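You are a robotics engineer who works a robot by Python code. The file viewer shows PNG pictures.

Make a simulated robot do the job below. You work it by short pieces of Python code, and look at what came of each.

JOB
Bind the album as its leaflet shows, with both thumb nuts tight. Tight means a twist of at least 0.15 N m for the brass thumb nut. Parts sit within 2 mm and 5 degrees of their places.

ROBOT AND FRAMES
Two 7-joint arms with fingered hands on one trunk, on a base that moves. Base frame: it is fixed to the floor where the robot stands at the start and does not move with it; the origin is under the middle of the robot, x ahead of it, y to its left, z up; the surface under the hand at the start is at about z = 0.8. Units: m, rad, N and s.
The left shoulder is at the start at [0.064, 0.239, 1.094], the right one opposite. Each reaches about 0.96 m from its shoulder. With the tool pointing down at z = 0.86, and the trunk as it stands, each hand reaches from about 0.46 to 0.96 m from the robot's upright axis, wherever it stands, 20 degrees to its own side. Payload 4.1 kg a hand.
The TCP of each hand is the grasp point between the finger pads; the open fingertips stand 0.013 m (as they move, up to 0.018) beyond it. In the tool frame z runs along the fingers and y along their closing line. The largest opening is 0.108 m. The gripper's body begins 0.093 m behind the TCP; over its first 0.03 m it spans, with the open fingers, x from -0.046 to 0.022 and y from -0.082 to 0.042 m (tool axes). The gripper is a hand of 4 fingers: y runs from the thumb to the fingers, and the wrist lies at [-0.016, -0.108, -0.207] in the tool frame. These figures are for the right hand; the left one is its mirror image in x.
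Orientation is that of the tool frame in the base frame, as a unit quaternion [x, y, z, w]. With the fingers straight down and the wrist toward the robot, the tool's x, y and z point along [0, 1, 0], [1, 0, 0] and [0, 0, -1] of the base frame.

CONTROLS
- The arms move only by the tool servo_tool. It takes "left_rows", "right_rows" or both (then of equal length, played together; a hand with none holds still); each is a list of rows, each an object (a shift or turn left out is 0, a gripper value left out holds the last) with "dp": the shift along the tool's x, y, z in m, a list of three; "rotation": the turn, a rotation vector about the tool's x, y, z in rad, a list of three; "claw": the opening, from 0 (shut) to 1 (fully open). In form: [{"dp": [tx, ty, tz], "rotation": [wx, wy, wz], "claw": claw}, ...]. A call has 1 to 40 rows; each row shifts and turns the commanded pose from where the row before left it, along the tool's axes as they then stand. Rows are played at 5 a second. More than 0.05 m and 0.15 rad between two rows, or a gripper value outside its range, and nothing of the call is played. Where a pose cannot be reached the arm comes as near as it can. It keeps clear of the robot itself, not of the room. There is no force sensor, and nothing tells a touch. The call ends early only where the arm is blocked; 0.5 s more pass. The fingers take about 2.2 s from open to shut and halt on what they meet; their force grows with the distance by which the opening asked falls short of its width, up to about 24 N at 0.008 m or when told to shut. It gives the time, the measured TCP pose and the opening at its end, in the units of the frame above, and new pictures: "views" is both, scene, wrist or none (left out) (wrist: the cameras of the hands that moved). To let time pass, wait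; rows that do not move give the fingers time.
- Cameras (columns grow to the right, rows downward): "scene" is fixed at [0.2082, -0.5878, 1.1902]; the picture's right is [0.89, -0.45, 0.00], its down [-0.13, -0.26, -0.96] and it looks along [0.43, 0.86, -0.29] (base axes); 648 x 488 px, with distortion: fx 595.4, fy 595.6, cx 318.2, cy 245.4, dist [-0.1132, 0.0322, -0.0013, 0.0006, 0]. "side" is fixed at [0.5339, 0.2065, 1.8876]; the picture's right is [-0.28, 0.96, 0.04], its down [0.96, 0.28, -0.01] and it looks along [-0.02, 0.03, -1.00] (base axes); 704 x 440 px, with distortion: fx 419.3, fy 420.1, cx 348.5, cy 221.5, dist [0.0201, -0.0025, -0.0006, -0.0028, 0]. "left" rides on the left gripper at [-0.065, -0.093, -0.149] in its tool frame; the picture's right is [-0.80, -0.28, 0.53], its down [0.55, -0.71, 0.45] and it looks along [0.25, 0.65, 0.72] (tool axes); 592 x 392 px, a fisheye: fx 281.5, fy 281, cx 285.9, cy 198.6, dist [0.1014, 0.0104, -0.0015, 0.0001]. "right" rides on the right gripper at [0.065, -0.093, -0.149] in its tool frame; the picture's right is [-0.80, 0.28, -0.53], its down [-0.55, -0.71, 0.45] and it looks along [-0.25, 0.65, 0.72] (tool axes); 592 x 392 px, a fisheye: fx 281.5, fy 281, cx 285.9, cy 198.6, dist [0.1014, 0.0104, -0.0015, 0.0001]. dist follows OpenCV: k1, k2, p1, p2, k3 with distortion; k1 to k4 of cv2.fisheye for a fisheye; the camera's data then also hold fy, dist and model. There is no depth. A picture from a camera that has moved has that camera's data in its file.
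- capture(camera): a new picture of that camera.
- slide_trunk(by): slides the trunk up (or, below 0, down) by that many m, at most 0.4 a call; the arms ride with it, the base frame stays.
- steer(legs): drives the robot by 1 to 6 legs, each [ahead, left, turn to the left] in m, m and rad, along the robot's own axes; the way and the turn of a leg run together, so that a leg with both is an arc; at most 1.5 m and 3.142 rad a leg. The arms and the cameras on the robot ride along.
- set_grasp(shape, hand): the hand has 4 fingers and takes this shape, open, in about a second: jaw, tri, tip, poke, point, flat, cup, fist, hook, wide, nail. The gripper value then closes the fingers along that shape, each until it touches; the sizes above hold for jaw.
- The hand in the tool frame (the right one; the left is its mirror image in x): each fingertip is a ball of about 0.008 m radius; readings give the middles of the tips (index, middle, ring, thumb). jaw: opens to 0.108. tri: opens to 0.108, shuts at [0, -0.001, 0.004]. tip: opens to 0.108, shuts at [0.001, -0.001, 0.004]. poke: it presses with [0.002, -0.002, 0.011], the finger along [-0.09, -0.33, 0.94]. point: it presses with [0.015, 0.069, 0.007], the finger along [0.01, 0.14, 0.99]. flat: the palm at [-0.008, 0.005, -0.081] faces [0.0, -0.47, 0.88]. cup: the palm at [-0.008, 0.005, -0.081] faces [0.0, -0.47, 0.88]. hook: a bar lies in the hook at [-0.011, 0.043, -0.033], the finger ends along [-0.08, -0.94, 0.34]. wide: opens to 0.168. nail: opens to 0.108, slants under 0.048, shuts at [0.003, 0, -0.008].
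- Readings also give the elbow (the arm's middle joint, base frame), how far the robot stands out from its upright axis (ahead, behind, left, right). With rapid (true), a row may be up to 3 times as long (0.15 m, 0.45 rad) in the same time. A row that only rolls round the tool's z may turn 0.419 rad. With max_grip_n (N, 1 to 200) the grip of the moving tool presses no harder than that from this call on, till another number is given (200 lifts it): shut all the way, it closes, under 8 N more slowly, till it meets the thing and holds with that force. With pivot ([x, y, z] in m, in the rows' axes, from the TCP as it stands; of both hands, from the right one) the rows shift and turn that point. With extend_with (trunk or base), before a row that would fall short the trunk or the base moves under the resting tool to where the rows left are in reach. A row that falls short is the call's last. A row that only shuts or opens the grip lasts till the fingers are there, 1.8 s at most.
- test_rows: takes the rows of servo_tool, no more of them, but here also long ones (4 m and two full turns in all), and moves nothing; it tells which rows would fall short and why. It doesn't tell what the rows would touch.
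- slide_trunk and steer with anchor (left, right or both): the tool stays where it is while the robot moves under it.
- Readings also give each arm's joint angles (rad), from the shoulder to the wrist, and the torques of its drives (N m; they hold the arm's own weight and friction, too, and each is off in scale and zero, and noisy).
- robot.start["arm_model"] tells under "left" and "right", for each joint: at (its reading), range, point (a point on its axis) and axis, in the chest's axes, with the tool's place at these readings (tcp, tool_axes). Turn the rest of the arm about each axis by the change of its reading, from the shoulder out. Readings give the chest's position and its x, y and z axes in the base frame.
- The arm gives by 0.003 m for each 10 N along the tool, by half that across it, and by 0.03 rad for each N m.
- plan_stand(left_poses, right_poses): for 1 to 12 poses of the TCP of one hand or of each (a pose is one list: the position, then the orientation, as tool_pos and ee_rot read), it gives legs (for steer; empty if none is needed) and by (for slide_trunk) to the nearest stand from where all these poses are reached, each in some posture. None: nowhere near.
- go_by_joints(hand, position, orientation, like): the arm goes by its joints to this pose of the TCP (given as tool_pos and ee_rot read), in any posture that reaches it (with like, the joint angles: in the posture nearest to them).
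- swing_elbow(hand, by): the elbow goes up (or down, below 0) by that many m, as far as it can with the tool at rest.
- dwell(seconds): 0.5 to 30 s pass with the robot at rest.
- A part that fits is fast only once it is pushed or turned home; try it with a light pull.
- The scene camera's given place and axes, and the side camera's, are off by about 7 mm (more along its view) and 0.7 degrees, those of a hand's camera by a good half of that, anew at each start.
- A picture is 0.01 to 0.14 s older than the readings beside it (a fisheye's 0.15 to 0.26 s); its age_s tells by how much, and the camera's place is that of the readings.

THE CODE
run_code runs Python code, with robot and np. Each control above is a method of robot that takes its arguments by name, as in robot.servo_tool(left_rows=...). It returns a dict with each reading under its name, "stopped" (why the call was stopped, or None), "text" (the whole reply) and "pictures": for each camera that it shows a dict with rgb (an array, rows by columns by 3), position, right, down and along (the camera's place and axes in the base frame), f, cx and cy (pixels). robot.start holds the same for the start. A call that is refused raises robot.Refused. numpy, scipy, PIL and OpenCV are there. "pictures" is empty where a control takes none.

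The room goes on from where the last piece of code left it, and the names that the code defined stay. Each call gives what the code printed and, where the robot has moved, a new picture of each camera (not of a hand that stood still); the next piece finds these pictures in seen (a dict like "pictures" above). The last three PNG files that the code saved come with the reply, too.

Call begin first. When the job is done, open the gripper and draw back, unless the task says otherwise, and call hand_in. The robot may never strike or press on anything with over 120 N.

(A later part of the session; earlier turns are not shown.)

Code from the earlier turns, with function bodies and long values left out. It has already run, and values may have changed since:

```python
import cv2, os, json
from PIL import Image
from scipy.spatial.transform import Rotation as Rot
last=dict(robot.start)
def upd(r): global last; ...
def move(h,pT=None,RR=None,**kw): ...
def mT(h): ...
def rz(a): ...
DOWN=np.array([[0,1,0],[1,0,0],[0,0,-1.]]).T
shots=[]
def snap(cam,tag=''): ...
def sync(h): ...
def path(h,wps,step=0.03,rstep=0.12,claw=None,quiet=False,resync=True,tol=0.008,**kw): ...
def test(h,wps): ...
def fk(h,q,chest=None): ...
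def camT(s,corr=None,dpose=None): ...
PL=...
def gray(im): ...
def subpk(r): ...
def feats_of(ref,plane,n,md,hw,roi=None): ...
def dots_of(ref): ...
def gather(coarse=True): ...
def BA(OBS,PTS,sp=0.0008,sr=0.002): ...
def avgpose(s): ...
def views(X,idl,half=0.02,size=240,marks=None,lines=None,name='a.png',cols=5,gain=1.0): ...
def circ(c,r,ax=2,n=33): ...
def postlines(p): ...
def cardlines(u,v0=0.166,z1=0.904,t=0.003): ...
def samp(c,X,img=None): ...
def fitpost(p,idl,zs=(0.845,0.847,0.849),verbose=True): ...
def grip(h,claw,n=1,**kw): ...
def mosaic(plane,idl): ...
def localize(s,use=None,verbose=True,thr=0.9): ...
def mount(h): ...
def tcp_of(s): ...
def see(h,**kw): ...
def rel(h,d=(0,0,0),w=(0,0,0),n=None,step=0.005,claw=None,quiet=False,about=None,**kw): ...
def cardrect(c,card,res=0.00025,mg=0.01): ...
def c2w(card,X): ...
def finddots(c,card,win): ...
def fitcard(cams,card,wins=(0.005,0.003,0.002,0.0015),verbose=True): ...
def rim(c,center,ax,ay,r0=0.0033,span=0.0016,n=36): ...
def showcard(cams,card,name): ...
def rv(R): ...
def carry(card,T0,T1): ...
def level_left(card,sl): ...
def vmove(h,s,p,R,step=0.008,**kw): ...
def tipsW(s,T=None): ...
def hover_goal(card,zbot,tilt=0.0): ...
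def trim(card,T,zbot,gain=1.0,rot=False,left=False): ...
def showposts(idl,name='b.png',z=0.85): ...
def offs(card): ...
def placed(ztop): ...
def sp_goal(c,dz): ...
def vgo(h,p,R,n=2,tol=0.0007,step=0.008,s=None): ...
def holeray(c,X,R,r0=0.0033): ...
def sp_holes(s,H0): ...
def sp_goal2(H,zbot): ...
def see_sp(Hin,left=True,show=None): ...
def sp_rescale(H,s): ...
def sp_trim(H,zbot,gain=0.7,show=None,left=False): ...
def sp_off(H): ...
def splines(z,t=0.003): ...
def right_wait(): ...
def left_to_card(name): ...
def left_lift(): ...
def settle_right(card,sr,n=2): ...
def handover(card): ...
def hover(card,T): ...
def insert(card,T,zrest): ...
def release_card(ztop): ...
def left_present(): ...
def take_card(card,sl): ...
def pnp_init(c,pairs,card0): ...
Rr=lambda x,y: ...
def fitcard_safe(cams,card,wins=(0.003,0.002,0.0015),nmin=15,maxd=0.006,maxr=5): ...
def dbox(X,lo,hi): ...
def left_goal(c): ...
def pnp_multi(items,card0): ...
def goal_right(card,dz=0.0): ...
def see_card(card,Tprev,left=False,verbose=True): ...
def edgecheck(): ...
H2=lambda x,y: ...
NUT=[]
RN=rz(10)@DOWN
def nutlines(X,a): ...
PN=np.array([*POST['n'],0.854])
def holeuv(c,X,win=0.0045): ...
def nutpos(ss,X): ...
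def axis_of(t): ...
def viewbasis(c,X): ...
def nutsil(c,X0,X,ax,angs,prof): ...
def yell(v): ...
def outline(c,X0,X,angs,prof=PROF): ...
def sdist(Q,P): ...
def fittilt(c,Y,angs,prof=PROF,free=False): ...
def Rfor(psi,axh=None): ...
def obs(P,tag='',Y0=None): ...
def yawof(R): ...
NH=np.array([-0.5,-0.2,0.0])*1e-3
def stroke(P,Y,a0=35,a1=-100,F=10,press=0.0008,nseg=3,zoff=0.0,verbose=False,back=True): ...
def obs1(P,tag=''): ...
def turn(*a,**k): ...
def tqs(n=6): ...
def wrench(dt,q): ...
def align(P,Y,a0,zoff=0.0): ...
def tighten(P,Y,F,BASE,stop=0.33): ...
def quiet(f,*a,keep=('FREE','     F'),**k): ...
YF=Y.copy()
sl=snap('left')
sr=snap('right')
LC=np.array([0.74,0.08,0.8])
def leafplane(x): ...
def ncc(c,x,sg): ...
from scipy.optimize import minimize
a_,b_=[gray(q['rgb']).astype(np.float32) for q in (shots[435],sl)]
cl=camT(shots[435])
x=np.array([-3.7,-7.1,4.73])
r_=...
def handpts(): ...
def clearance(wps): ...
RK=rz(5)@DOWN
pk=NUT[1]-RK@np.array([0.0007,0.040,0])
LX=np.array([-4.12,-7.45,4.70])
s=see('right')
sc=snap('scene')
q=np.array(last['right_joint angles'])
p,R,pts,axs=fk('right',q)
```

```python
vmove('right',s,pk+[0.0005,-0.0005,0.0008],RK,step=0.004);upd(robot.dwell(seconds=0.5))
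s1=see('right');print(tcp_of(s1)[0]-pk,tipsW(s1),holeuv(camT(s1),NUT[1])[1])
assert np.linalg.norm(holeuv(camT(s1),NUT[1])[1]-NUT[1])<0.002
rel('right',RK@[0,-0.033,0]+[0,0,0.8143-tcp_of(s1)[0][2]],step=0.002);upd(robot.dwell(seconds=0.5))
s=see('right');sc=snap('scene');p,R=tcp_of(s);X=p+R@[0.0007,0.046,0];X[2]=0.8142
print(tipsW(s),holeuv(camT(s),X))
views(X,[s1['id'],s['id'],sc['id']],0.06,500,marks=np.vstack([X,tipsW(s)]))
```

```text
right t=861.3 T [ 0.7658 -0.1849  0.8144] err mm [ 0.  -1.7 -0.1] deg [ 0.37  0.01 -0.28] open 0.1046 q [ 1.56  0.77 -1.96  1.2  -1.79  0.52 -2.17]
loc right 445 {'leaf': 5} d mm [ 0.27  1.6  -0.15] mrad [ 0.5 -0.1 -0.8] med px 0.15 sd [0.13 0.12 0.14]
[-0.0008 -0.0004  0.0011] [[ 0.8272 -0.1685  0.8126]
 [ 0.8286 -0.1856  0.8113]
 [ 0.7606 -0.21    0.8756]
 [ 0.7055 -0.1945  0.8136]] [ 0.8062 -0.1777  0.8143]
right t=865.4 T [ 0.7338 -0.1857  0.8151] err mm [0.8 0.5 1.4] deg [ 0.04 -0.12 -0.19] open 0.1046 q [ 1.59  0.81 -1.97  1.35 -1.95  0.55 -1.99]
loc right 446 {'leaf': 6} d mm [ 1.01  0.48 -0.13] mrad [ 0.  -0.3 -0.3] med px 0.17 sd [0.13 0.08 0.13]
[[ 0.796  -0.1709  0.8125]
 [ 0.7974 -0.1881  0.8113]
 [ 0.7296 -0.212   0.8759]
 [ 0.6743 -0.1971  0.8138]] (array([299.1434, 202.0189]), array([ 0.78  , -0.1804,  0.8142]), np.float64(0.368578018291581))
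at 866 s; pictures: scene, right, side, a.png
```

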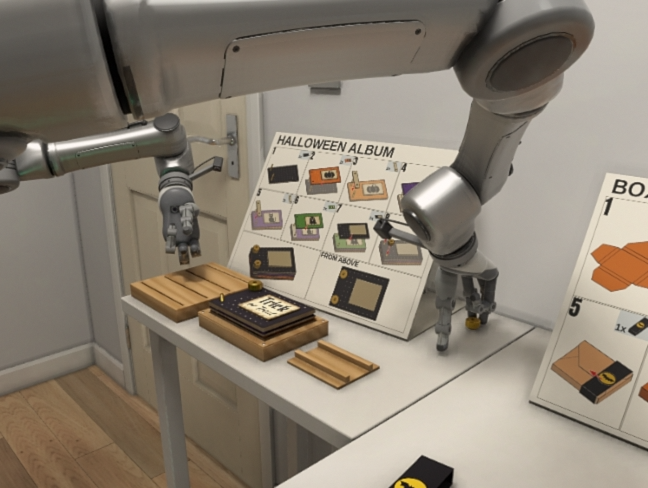

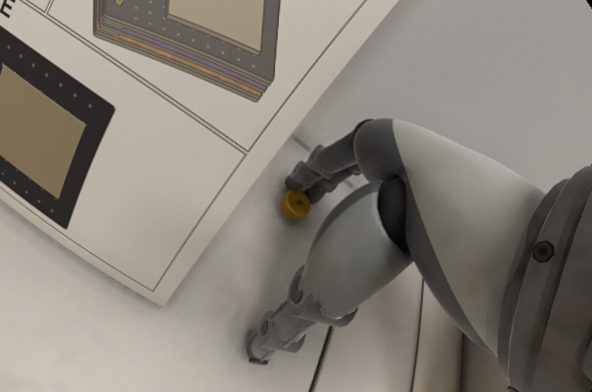

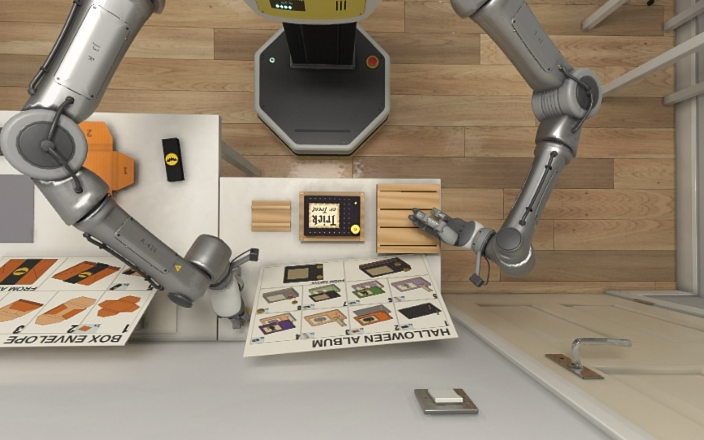

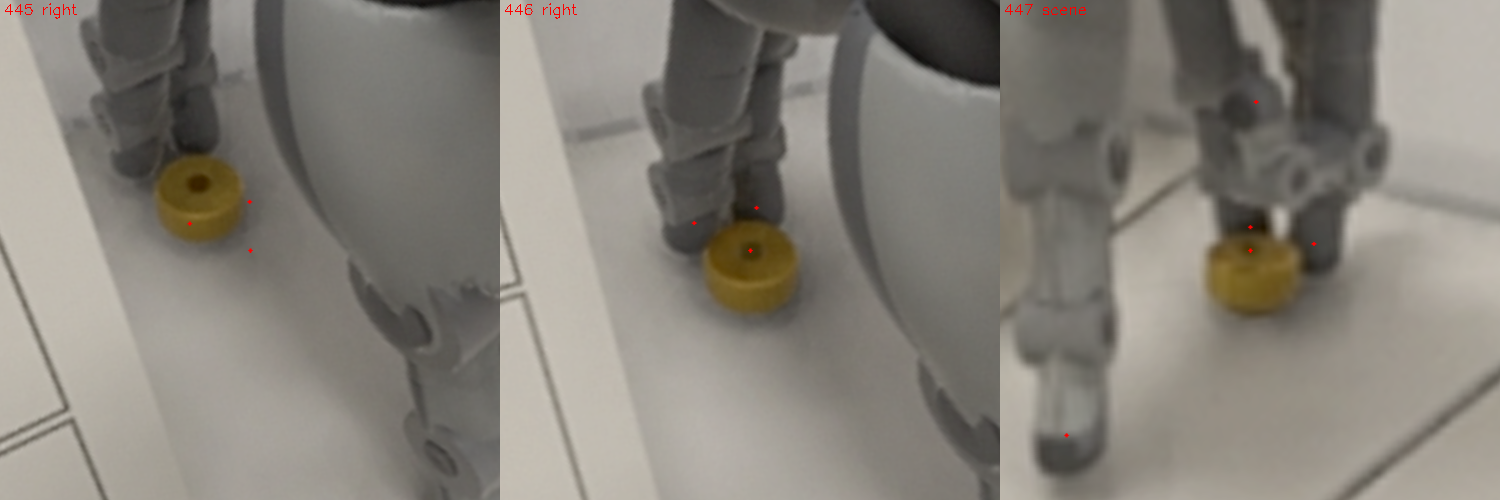

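```python
rel('right',[-0.064,-0.011,-0.0005],step=0.0025,quiet=True);upd(robot.dwell(seconds=0.5))
rel('right',[0.005,0.0005,0],step=0.002,quiet=True)
rel('right',[0,0,0.033],step=0.006);upd(robot.dwell(seconds=0.5))
s=see('right');X=np.array([0.716,-0.1914,0.8142]);h=holeuv(camT(s),X);print(h);assert h[2]>0.25 and np.linalg.norm(h[1]-X)<0.004
NUT[1]=h[1].copy()
grip('right',0.33,2)
pn=NUT[1]-RN@np.array([-0.0006,0.0003,0]); pn[2]=0.8143
assert clearance([(pn+[0,0,0.03],RN),(pn,RN)])>0.01
move('right',pn+[0,0,0.03],RN,step=0.008);upd(robot.dwell(seconds=0.5))
s=see('right');h=holeuv(camT(s),NUT[1]);print(h,tcp_of(s)[0]-pn)
sc=snap('scene')
views(NUT[1],[s['id'],sc['id']],0.05,500,marks=np.vstack([NUT[1],tipsW(s)]),lines=[circ(NUT[1],0.011)])
```

```text
right t=874.5 T [ 0.6747 -0.1955  0.8486] err mm [0.7 1.2 2.4] deg [ 0.05  0.04 -0.19] open 0.1046 q [ 1.67  0.95 -1.97  1.64 -2.1   0.65 -1.79]
loc right 448 {'leaf': 13} d mm [-0.11  0.69  0.27] mrad [ 0.4 -0.1 -0.2] med px 0.06 sd [0.15 0.06 0.13]
(array([276.5507, 223.6774]), array([ 0.7157, -0.1916,  0.8142]), np.float64(0.5156339041834518))
right open 0.0354 tips [[8.8, 26.0, 4.4], [-8.4, 25.2, 4.8], [-26.6, -8.2, -58.8], [-2.1, -26.2, 3.3]]
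clearance leaflet 0.023 wall 0.077
right t=878.7 T [ 0.7169 -0.1906  0.845 ] err mm [1.6 0.5 0.7] deg [-0.23  0.26  0.16] open 0.0361 q [ 1.65  0.89 -2.    1.44 -1.87  0.51 -2.11]
loc right 449 {'leaf': 13} d mm [ 0.2   0.17 -0.07] mrad [ 2.1 -0.1 -0.3] med px 0.07 sd [0.13 0.07 0.12]
(array([262.0674, 265.3848]), array([ 0.7157, -0.1916,  0.8142]), np.float64(0.3481197965233054)) [0.0011 0.0003 0.0307]
at 879 s; pictures: scene, right, side, a.png
```

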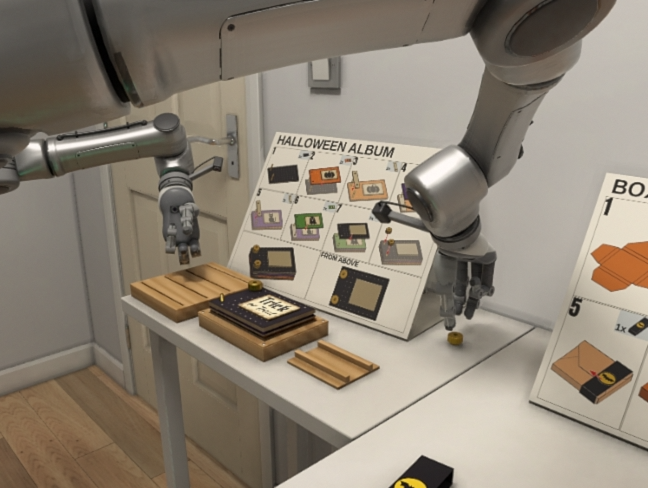

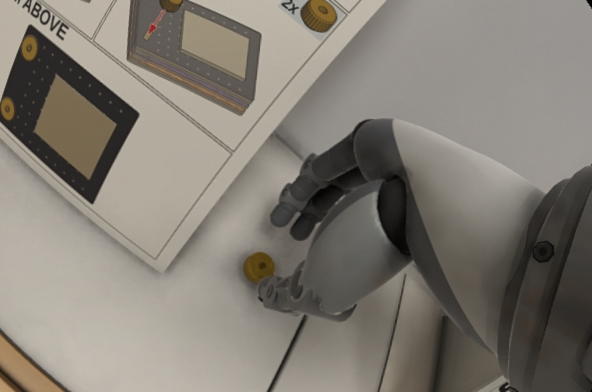

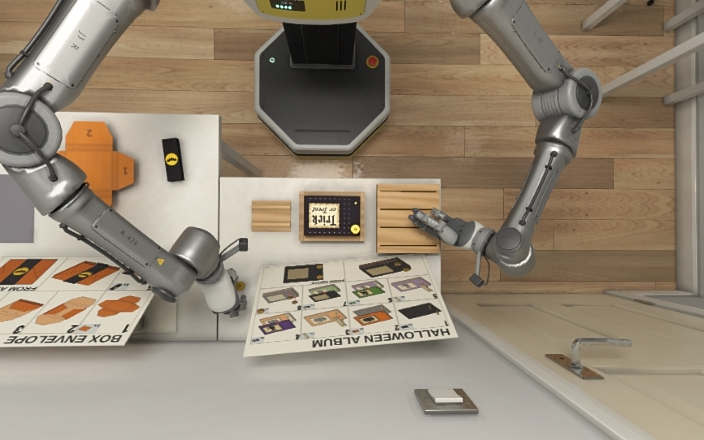

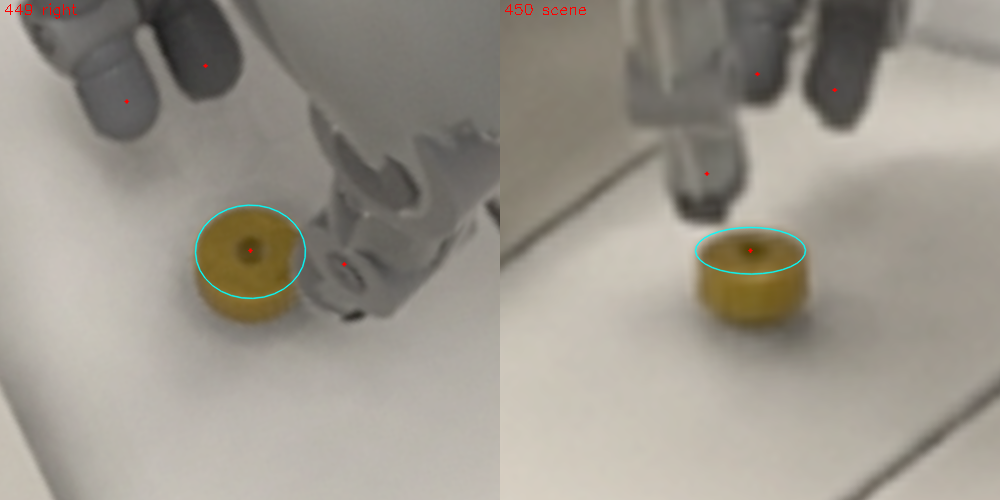

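```python
vmove('right',s,pn+[0,0,0.0007],RN,step=0.005,quiet=True);upd(robot.dwell(seconds=0.5))
s=see('right',verbose=False)
if np.linalg.norm(tcp_of(s)[0]-pn)>0.0007: s=vgo('right',pn,RN,n=2,s=s)
s1=s;h=holeuv(camT(s),NUT[1]);print(h,tcp_of(s)[0]-pn);assert np.linalg.norm(h[1]-NUT[1])<0.0015
grip('right',0,3,max_grip_n=5)
grip('right',0,2,max_grip_n=10);upd(robot.dwell(seconds=0.5))
rel('right',[0,0,0.008],step=0.003,quiet=True);upd(robot.dwell(seconds=0.5))
s=see('right');sc=snap('scene');p,R=tcp_of(s);X=holeuv(camT(s),p+R@NH)[1];print('in hand',R.T@(X-p)*1000)
ims=[]
for i,XX in ((s1['id'],NUT[1]),(s['id'],X),(sc['id'],X)):
    views(XX,[i],0.02,550,name='t.png',gain=1.4);ims.append(np.array(Image.open('t.png')))
Image.fromarray(np.hstack(ims)).save('t.png')
```

```text
vgo off mm [ 0.24 -0.02 -0.08] deg [ 0.04 -0.42  0.12]
(array([284.0493, 251.9876]), array([ 0.7157, -0.1916,  0.8142]), np.float64(0.3932976815474798)) [ 0.0002 -0.     -0.0001]
right open 0.0154 tips [[8.8, 12.7, 3.5], [-8.6, 13.3, 4.1], [-26.8, -6.9, -63.2], [-1.1, -18.7, 3.2]]
right open 0.0138 tips [[9.9, 12.1, 4.0], [-10.1, 12.7, 4.4], [-26.3, -5.6, -70.1], [0.1, -18.7, 2.5]]
loc right 453 {'leaf': 8} d mm [ 0.35  0.05 -0.47] mrad [-0.2 -0.2 -0.1] med px 0.11 sd [0.13 0.07 0.11]
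in hand [-0.5903 -0.8133 -0.005 ]
at 887 s; pictures: scene, right, side, t.png
```

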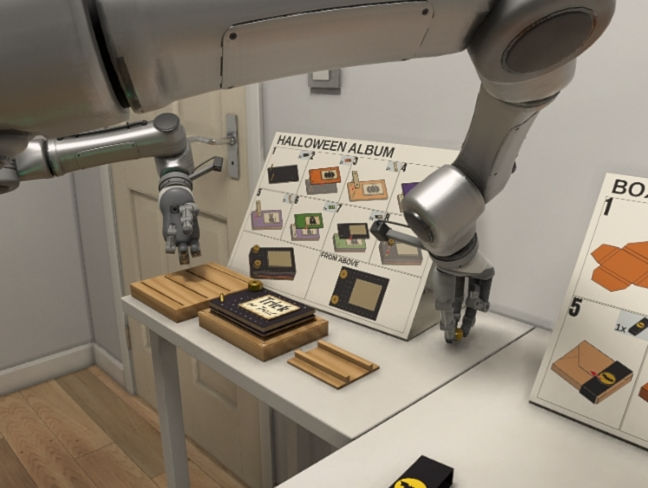

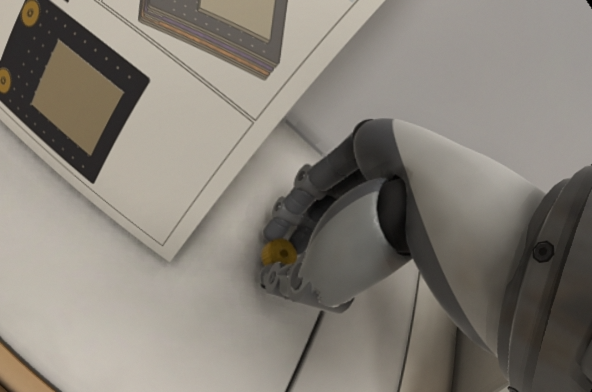

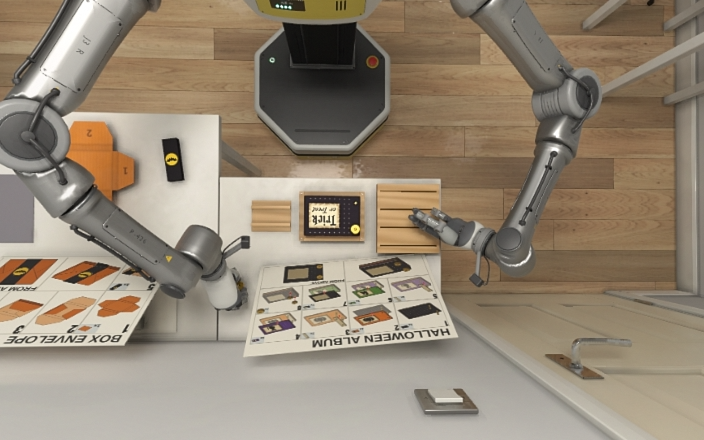

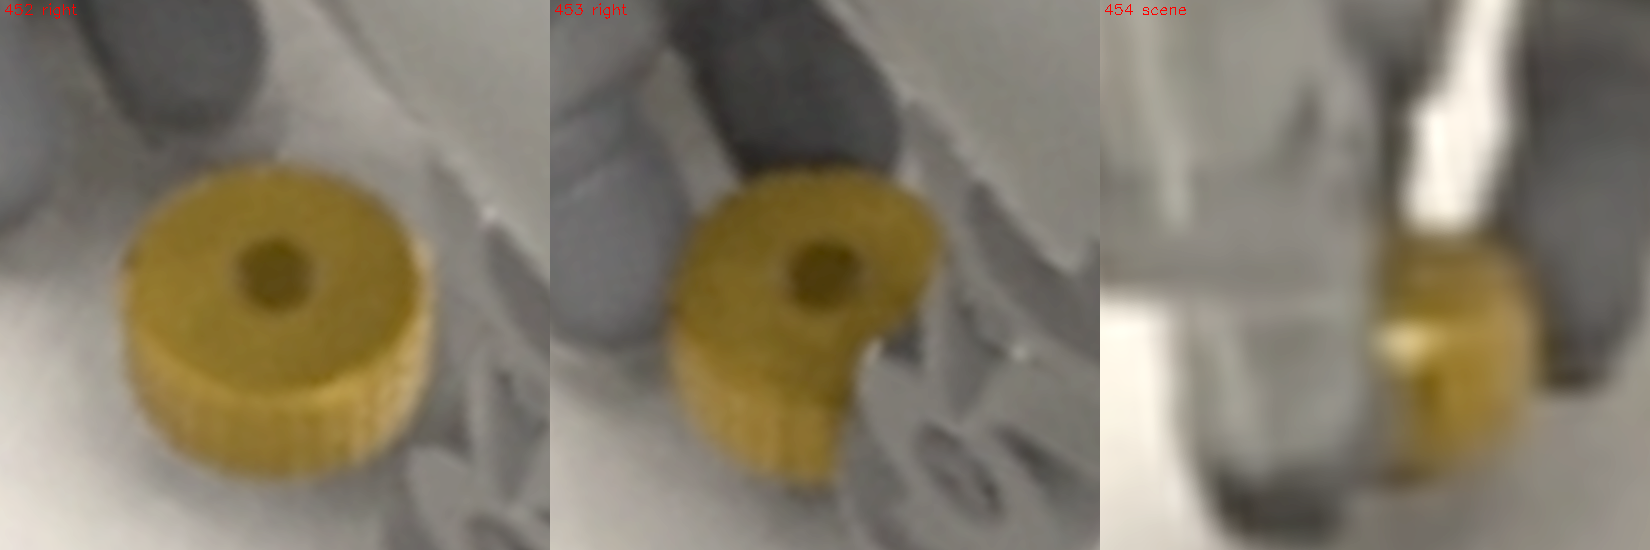

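```python
W=[([0.712,-0.195,0.865],RN),([0.56,-0.20,0.90],RN),([0.545,0.075,0.90],rz(-10)@DOWN)]
assert clearance(W)>0.015
path('right',W,step=0.015);upd(robot.dwell(seconds=0.5))
s=see('right');sl=see('left');sc=snap('scene')
views(PN,[s['id'],sl['id'],sc['id']],0.012,500,gain=1.5,marks=[PN],lines=[circ(PN,0.003),circ(PN-[0,0,0.0108],0.003)],name='b.png')
print(nutpos([s,sl],YF),YF)
```

```text
clearance leaflet 0.023 wall 0.077
right t=894.3 T [0.5464 0.0751 0.8992] err mm [ 1.4  0.1 -0.8] deg [-0.16  0.04  0.15] open 0.0129 q [ 1.8   0.38 -1.69  1.72 -2.02  1.35 -1.14]
loc right 455 {'leaf': 75} d mm [-0.45  0.55  0.26] mrad [-0.3  0.5 -1.8] med px 0.04 sd [0.08 0.09 0.15]
loc left 456 {'leaf': 27} d mm [-0.35  1.41 -0.56] mrad [-0.6  0.1  0.1] med px 0.18 sd [0.05 0.12 0.13]
(array([0.572 , 0.0979, 0.8568]), [0.2, 0.2]) [0.572  0.0974 0.8567]
at 895 s; pictures: scene, right, left, side, b.png
```

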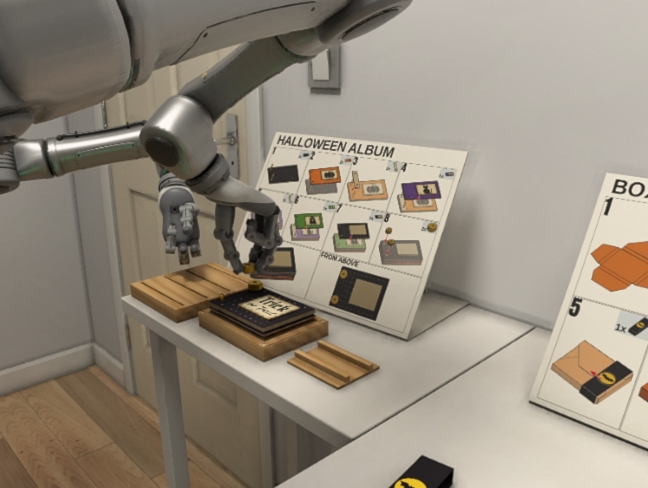

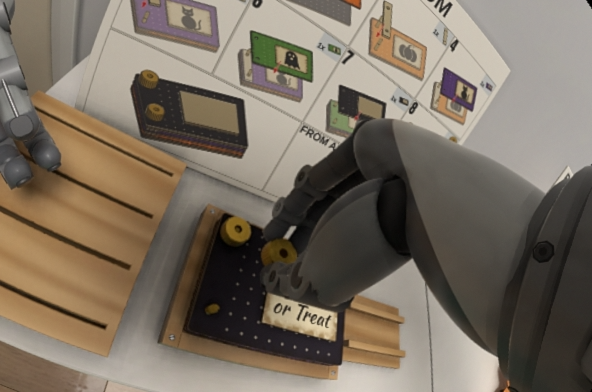

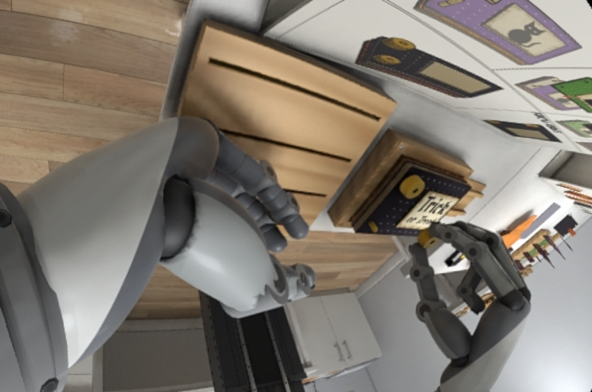

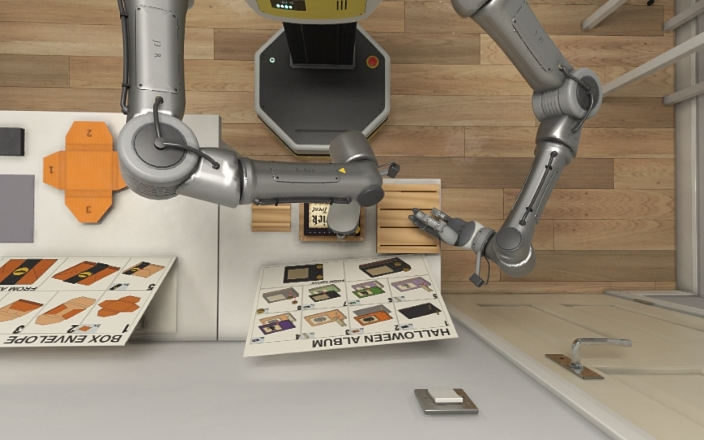

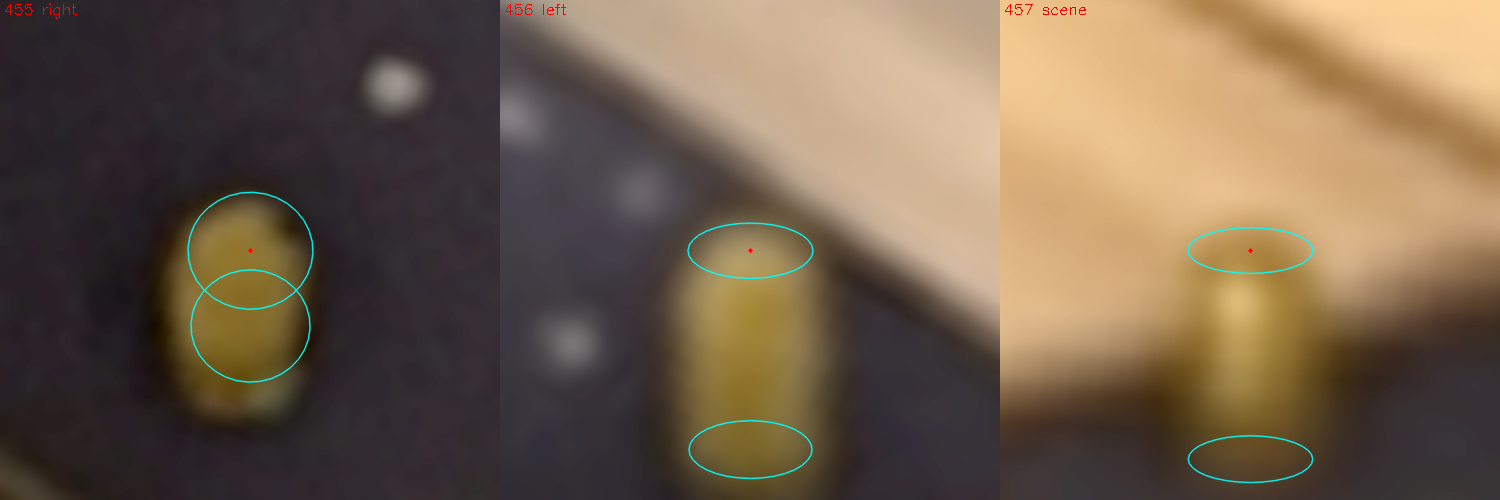

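```python
PN=np.array([0.5080,0.0984,0.854]);NH=np.array([-0.55,-0.6,0.1])*1e-3;AXH=np.array([-0.015,0,-1.]);AXH/=np.linalg.norm(AXH)
R1=Rfor(-32);tgt=PN+[0,0,0.014+0.004]
path('right',[(tgt+[0,0,0.02]-R1@NH,R1),(tgt+[0,0,0.006]-R1@NH,R1)],step=0.008);upd(robot.dwell(seconds=0.5))
s=vgo('right',tgt-R1@NH,R1,n=3,tol=0.0005,step=0.003)
s,sl,Y=obs(PN,'hover');sc=snap('scene')
views(PN+[0,0,0.005],[s['id'],sl['id'],sc['id']],0.022,560,gain=1.3,marks=[Y,PN],lines=nutlines(Y,[0,0,1])[::2])
```

```text
right t=896.9 T [0.5096 0.0994 0.8773] err mm [ 0.8  0.8 -0.8] deg [ 0.1  -0.08 -0.19] open 0.0135 q [ 1.78  0.19 -1.67  1.58 -1.89  1.59 -0.81]
vgo off mm [-0.17  0.38  0.15] deg [ 0.1  -0.04 -0.24]
hover ids 460 461 nut dxy [0.07 0.32] top z 0.8718 [0.1, 0.1] in hand [-0.46 -0.36  0.44] tcp-cmd [-1.2  2.1  0.2] [ 0.2 -0.1 -0.5] open 0.0135 tq [23.5  9.5  8.3 -1.7  0.2  0.7  0.2]
at 899 s; pictures: scene, right, side, a.png
```

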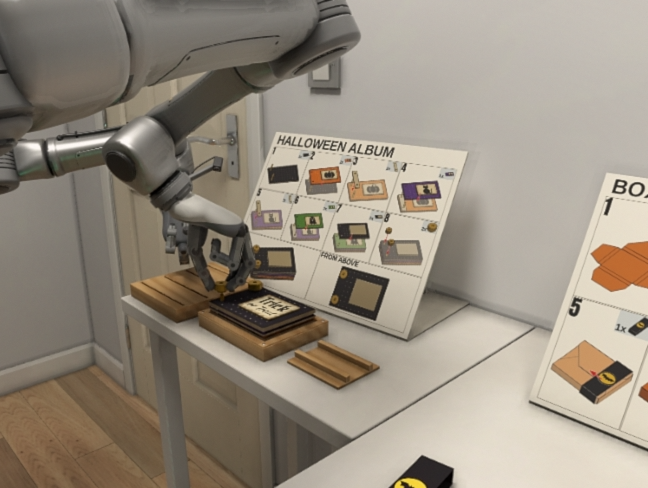

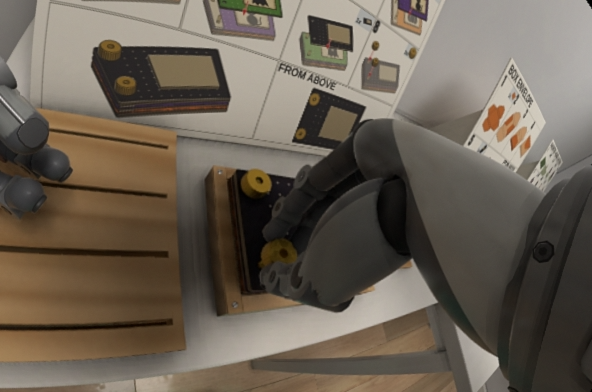

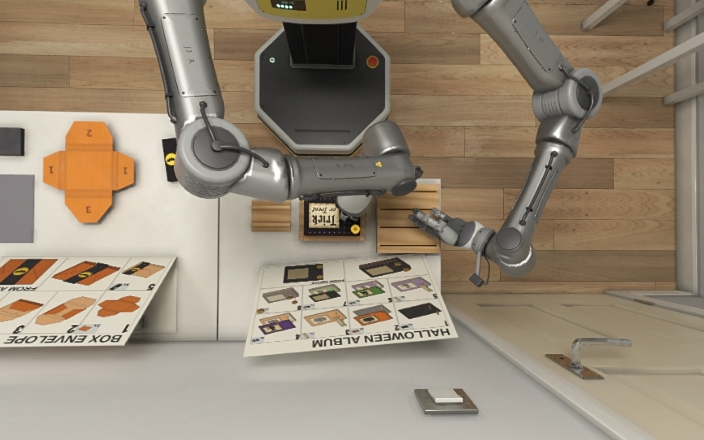

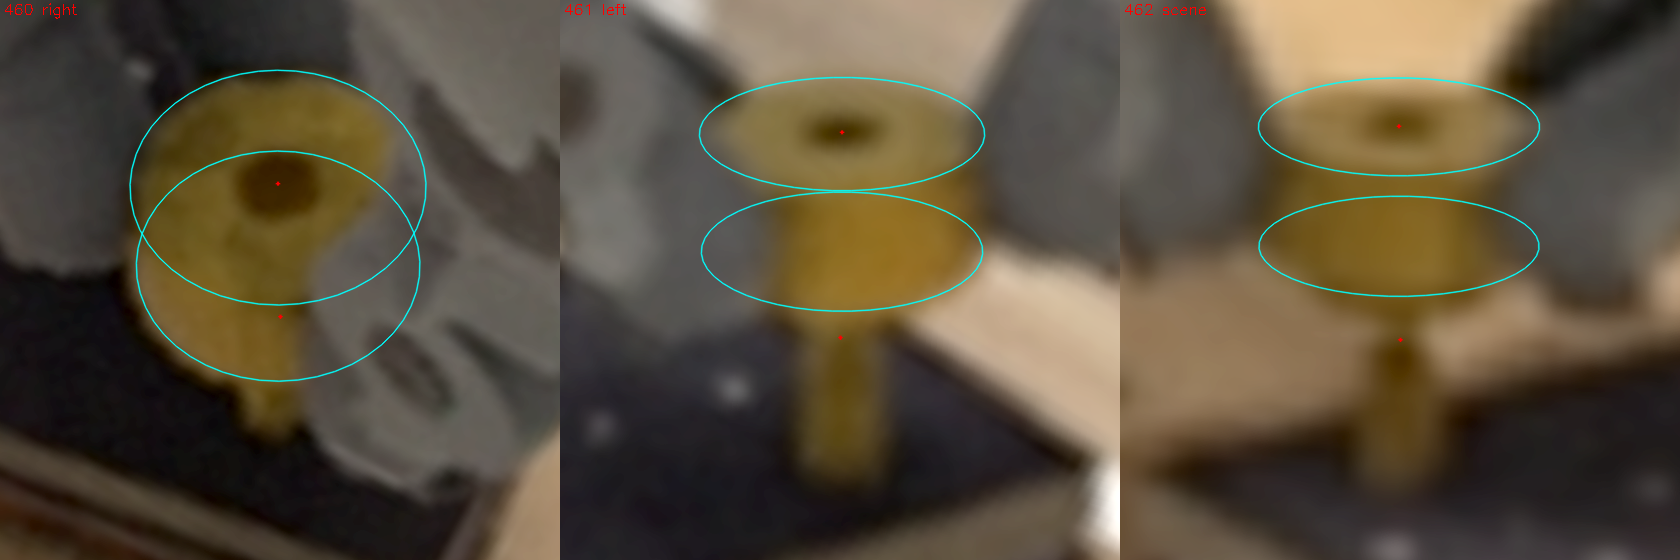

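```python
NH=np.array([-0.46,-0.4,0.3])*1e-3
ids=[]
for k in range(11):
    d=PN-Y;d[2]=-0.002 if Y[2]>0.8635 else -0.001;d[:2]*=0.5;z0=Y[2];assert np.linalg.norm(d)<0.003
    rel('right',d,n=2,quiet=True);upd(robot.dwell(seconds=0.5));s,sl,Y=obs(PN,'down%d'%k);ids.append(sl['id'])
    if z0-Y[2]<0.00035: break
sc=snap('scene')
views(PN+[0,0,0.003],ids+[sc['id']],0.022,360,gain=1.3,marks=[PN])
```

```text
down0 ids 463 464 nut dxy [0.07 0.02] top z 0.8697 [0.1, 0.1] in hand [-0.46 -0.33  0.52] tcp-cmd [-1.2  1.9  0.1] [ 0.2 -0.1 -0.4] open 0.0141 tq [23.5  9.9  8.1 -2.2  0.2  0.7  0.2]
down1 ids 465 466 nut dxy [0.07 0.05] top z 0.8678 [0.2, 0.1] in hand [-0.38  0.32  0.18] tcp-cmd [-1.8  2.3 -0.1] [ 0.2 -0.1 -0.4] open 0.0132 tq [23.2  9.8  8.4 -2.2  0.2  0.7  0.2]
down2 ids 467 468 nut dxy [ 0.49 -0.32] top z 0.8655 [0.0, 0.0] in hand [-0.21 -0.18  0.53] tcp-cmd [-1.   1.5 -0.1] [ 0.2 -0.  -0.5] open 0.0095 tq [23.6  9.6  8.1 -1.9  0.2  0.8  0.2]
down3 ids 469 470 nut dxy [-0.34 -0.11] top z 0.8631 [0.0, 0.0] in hand [-0.37 -0.03  0.74] tcp-cmd [-1.6  1.8 -0.2] [ 0.3 -0.1 -0.4] open 0.0095 tq [23.6 10.1  8.1 -2.   0.2  0.7  0.3]
down4 ids 471 472 nut dxy [0.05 0.18] top z 0.8620 [0.0, 0.0] in hand [-0.36 -0.05  0.81] tcp-cmd [-1.4  2.  -0.2] [ 0.2 -0.  -0.5] open 0.0077 tq [23.3  9.4  8.3 -2.   0.2  0.7  0.2]
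down5 ids 473 474 nut dxy [ 0.06 -0.33] top z 0.8612 [0.2, 0.1] in hand [-0.43 -0.57  0.49] tcp-cmd [-0.9  1.3 -0.4] [ 0.2  0.1 -0.5] open 0.009 tq [24.8 10.1  8.4 -3.  -0.3  0.8  0.3]
down6 ids 475 476 nut dxy [-0.37 -0.2 ] top z 0.8603 [0.1, 0.1] in hand [-0.87 -0.81  0.56] tcp-cmd [-0.8  1.6 -0.2] [ 0.3 -0.1 -0.4] open 0.0077 tq [24.2 10.7  8.5 -3.  -0.3  0.6  0.3]
down7 ids 477 478 nut dxy [-0.35  0.18] top z 0.8605 [0.1, 0.1] in hand [-0.29 -0.88  0.26] tcp-cmd [-1.2  1.3  0.7] [ 0.2  0.  -0.5] open 0.0087 tq [24.1  9.6  8.5 -3.  -0.4  0.6  0.4]
at 911 s; pictures: scene, right, side, a.png
```

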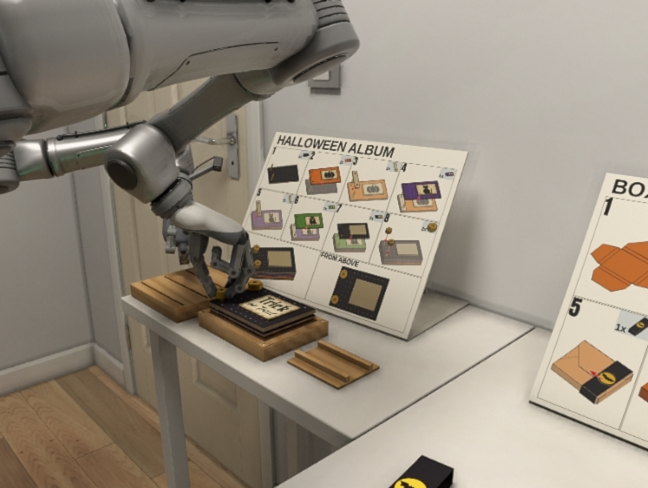

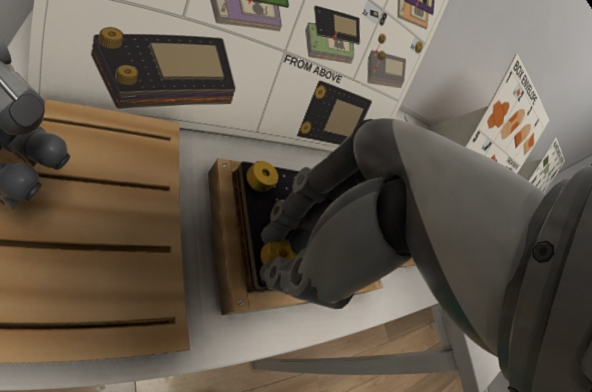

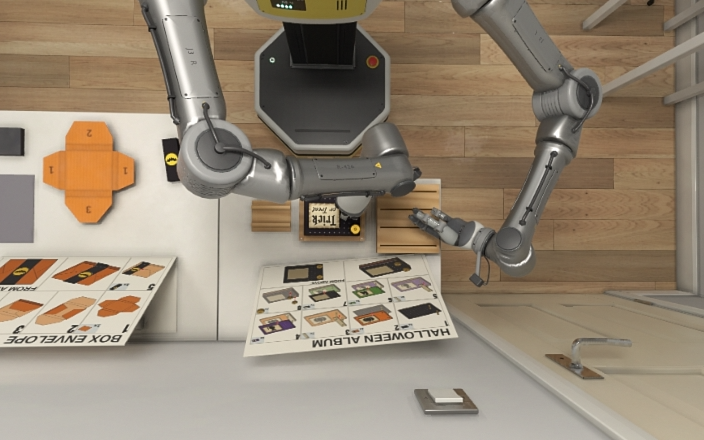

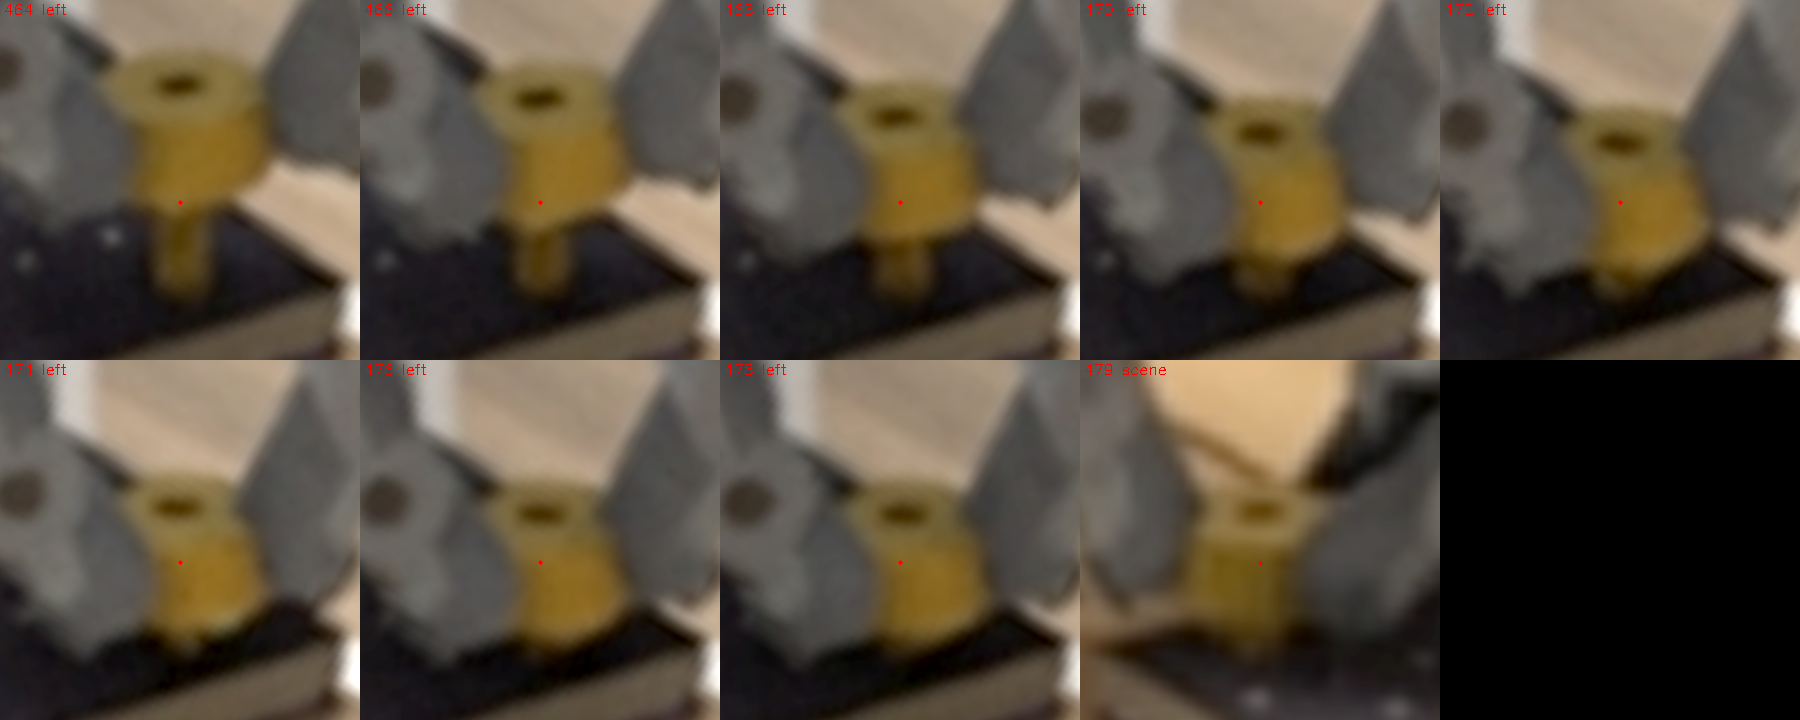

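```python
print(last['right_fingertips']);i0=(s['id'],sl['id'])
grip('right',0.33,2);upd(robot.dwell(seconds=0.5))
s,sl,Y=obs(PN,'free',Y0=Y);sc=snap('scene')
views(PN+[0,0,0.002],[i0[0],i0[1],479,s['id'],sl['id'],sc['id']],0.02,500,gain=1.6,marks=[Y],lines=nutlines(Y,[0,0,1])[::2],cols=3)
```

```text
[[0.0099, 0.0094, 0.0035], [-0.009, 0.0099, 0.0036], [-0.0273, -0.0054, -0.0704], [-0.0004, -0.0149, 0.0025]]
right open 0.0351 tips [[10.0, 24.9, 3.5], [-8.7, 24.8, 4.4], [-26.9, -6.9, -59.7], [-1.7, -26.4, 3.1]]
free ids 480 481 nut dxy [-0.19  0.41] top z 0.8607 [0.1, 0.1] in hand [ 0.06 -1.3  -0.52] tcp-cmd [-0.9  1.   0.1] [ 0.2 -0.  -0.5] open 0.0351 tq [23.2  9.1  7.9 -2.   0.3  0.7  0.2]
at 914 s; pictures: scene, right, side, a.png
```

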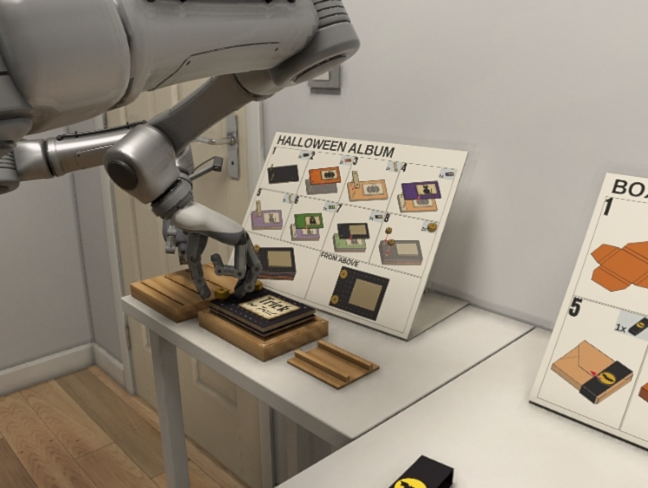

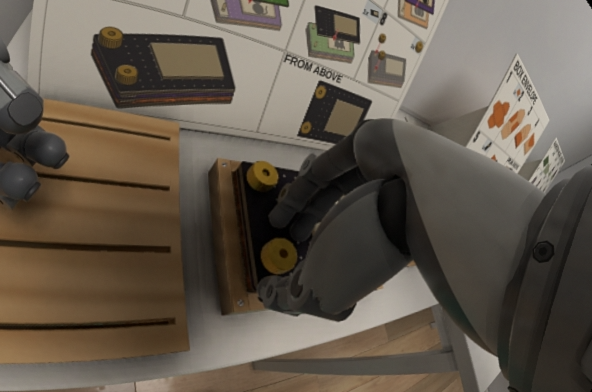

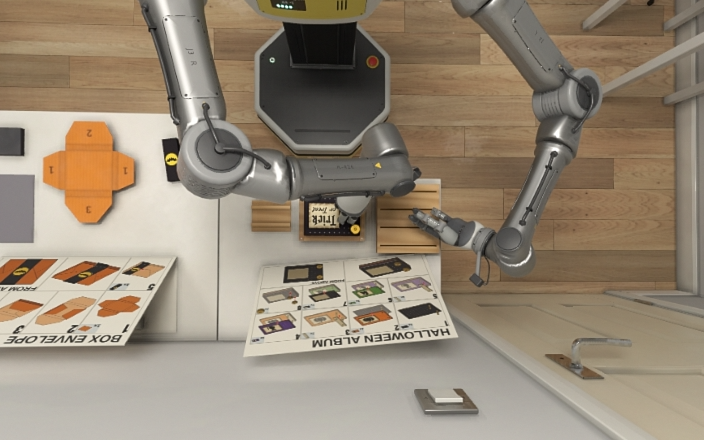

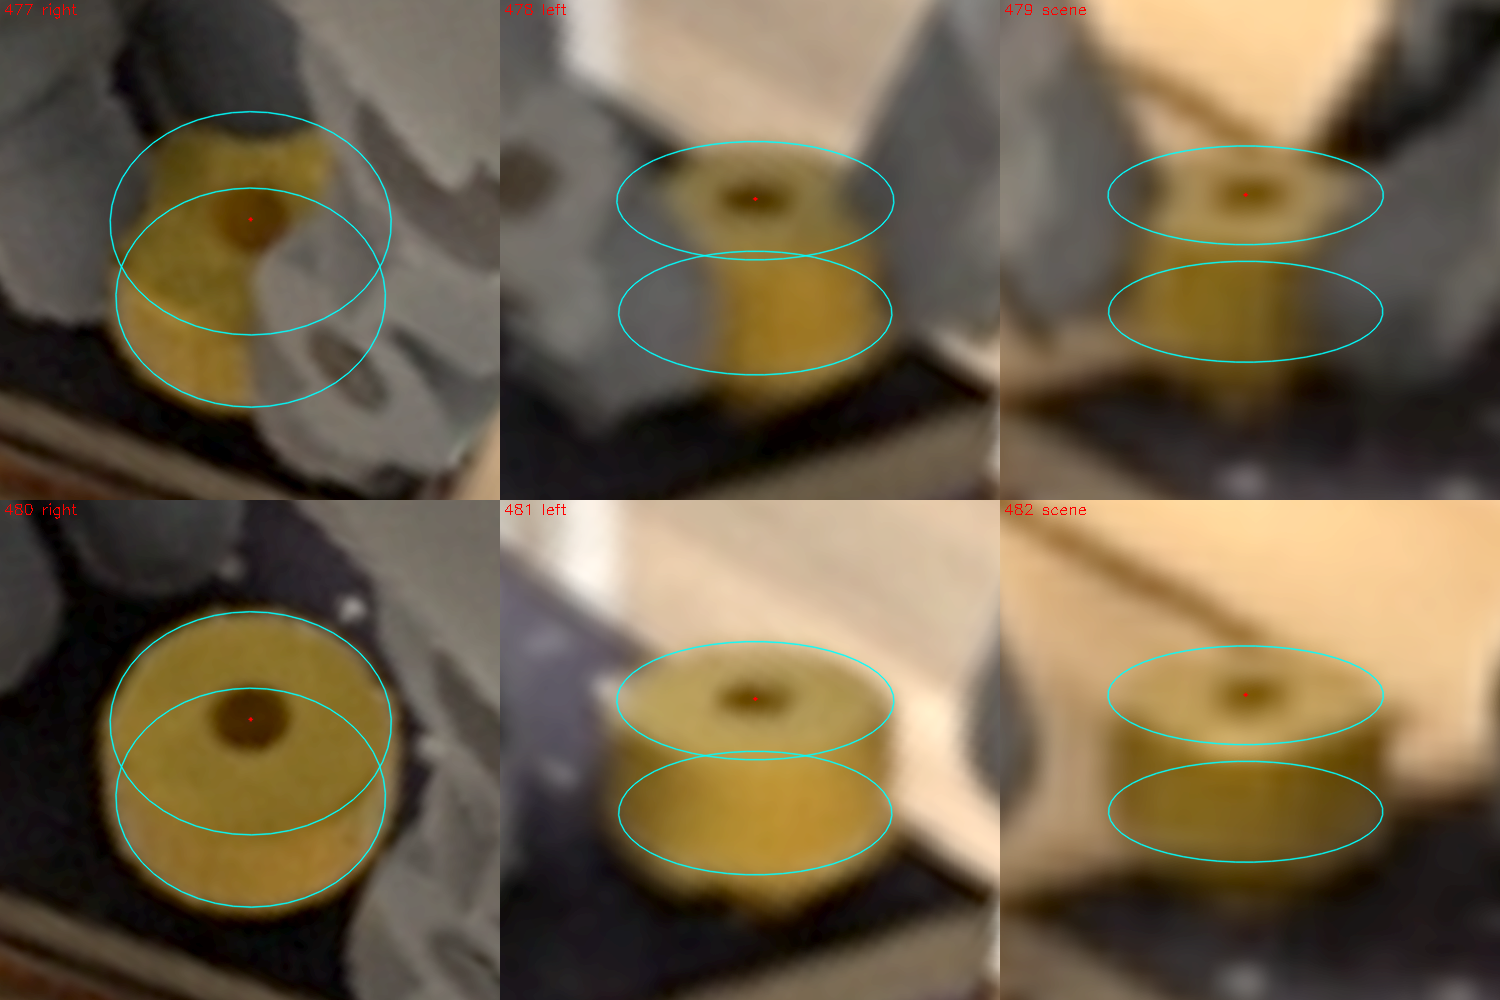

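```python
NH=np.array([-0.5,-0.2,0.0])*1e-3;sync('right');PA=PN.copy();allids=[]
for k in range(4):
    Y,ids=quiet(stroke,PA,Y,press=0.0008 if k==0 else 0.0004,keep=('FREE',' turn') if k==0 else ('FREE',));allids+=ids[-2:]
views(PN+[0,0,0.002],allids,0.022,400,gain=1.6,cols=4)
```

```text
turn 487 yaw -9.6 dxy [-0.6 -0.4] z 0.8605 nut 0.8605 side 0.0 rot [-0.23  0.39  0.34] tq [-0.23  0.54  0.21] tips [[9.4, 13.0, 3
 turn 488 yaw -54.9 dxy [-0.9  0.9] z 0.8605 nut 0.8599 side 0.2 rot [-0.37  0.19  0.08] tq [-0.08  0.49  0.35] tips [[8.9, 13.9, 
 turn 489 yaw -99.6 dxy [-0.3  1.7] z 0.8604 nut 0.8600 side 0.2 rot [-0.26  0.28  0.36] tq [0.81 1.22 0.26] tips [[10.6, 14.2, 3.
FREE ids 490 491 nut dxy [-0.19  0.02] top z 0.8603 [0.1, 0.0] in hand [-0.43 -0.03  1.18] tcp-cmd [-1.4  0.6  0.5] [-0.5  0.2  0.
FREE ids 498 499 nut dxy [-0.53 -0.17] top z 0.8598 [0.1, 0.0] in hand [-0.45 -0.2   0.78] tcp-cmd [-1.8  1.   0.8] [-0.4  0.2 -0.
FREE ids 505 506 nut dxy [-0.16  0.15] top z 0.8594 [0.0, 0.0] in hand [-0.39  0.82  0.96] tcp-cmd [-2.9  1.8  0.8] [-0.2  0.3 -0.
FREE ids 513 514 nut dxy [-0.2  -0.13] top z 0.8591 [0.1, 0.1] in hand [ 0.09 -0.16  0.76] tcp-cmd [-2.9  1.7  1.4] [-0.3  0.2 -0.
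at 992 s; pictures: scene, side, a.png
```

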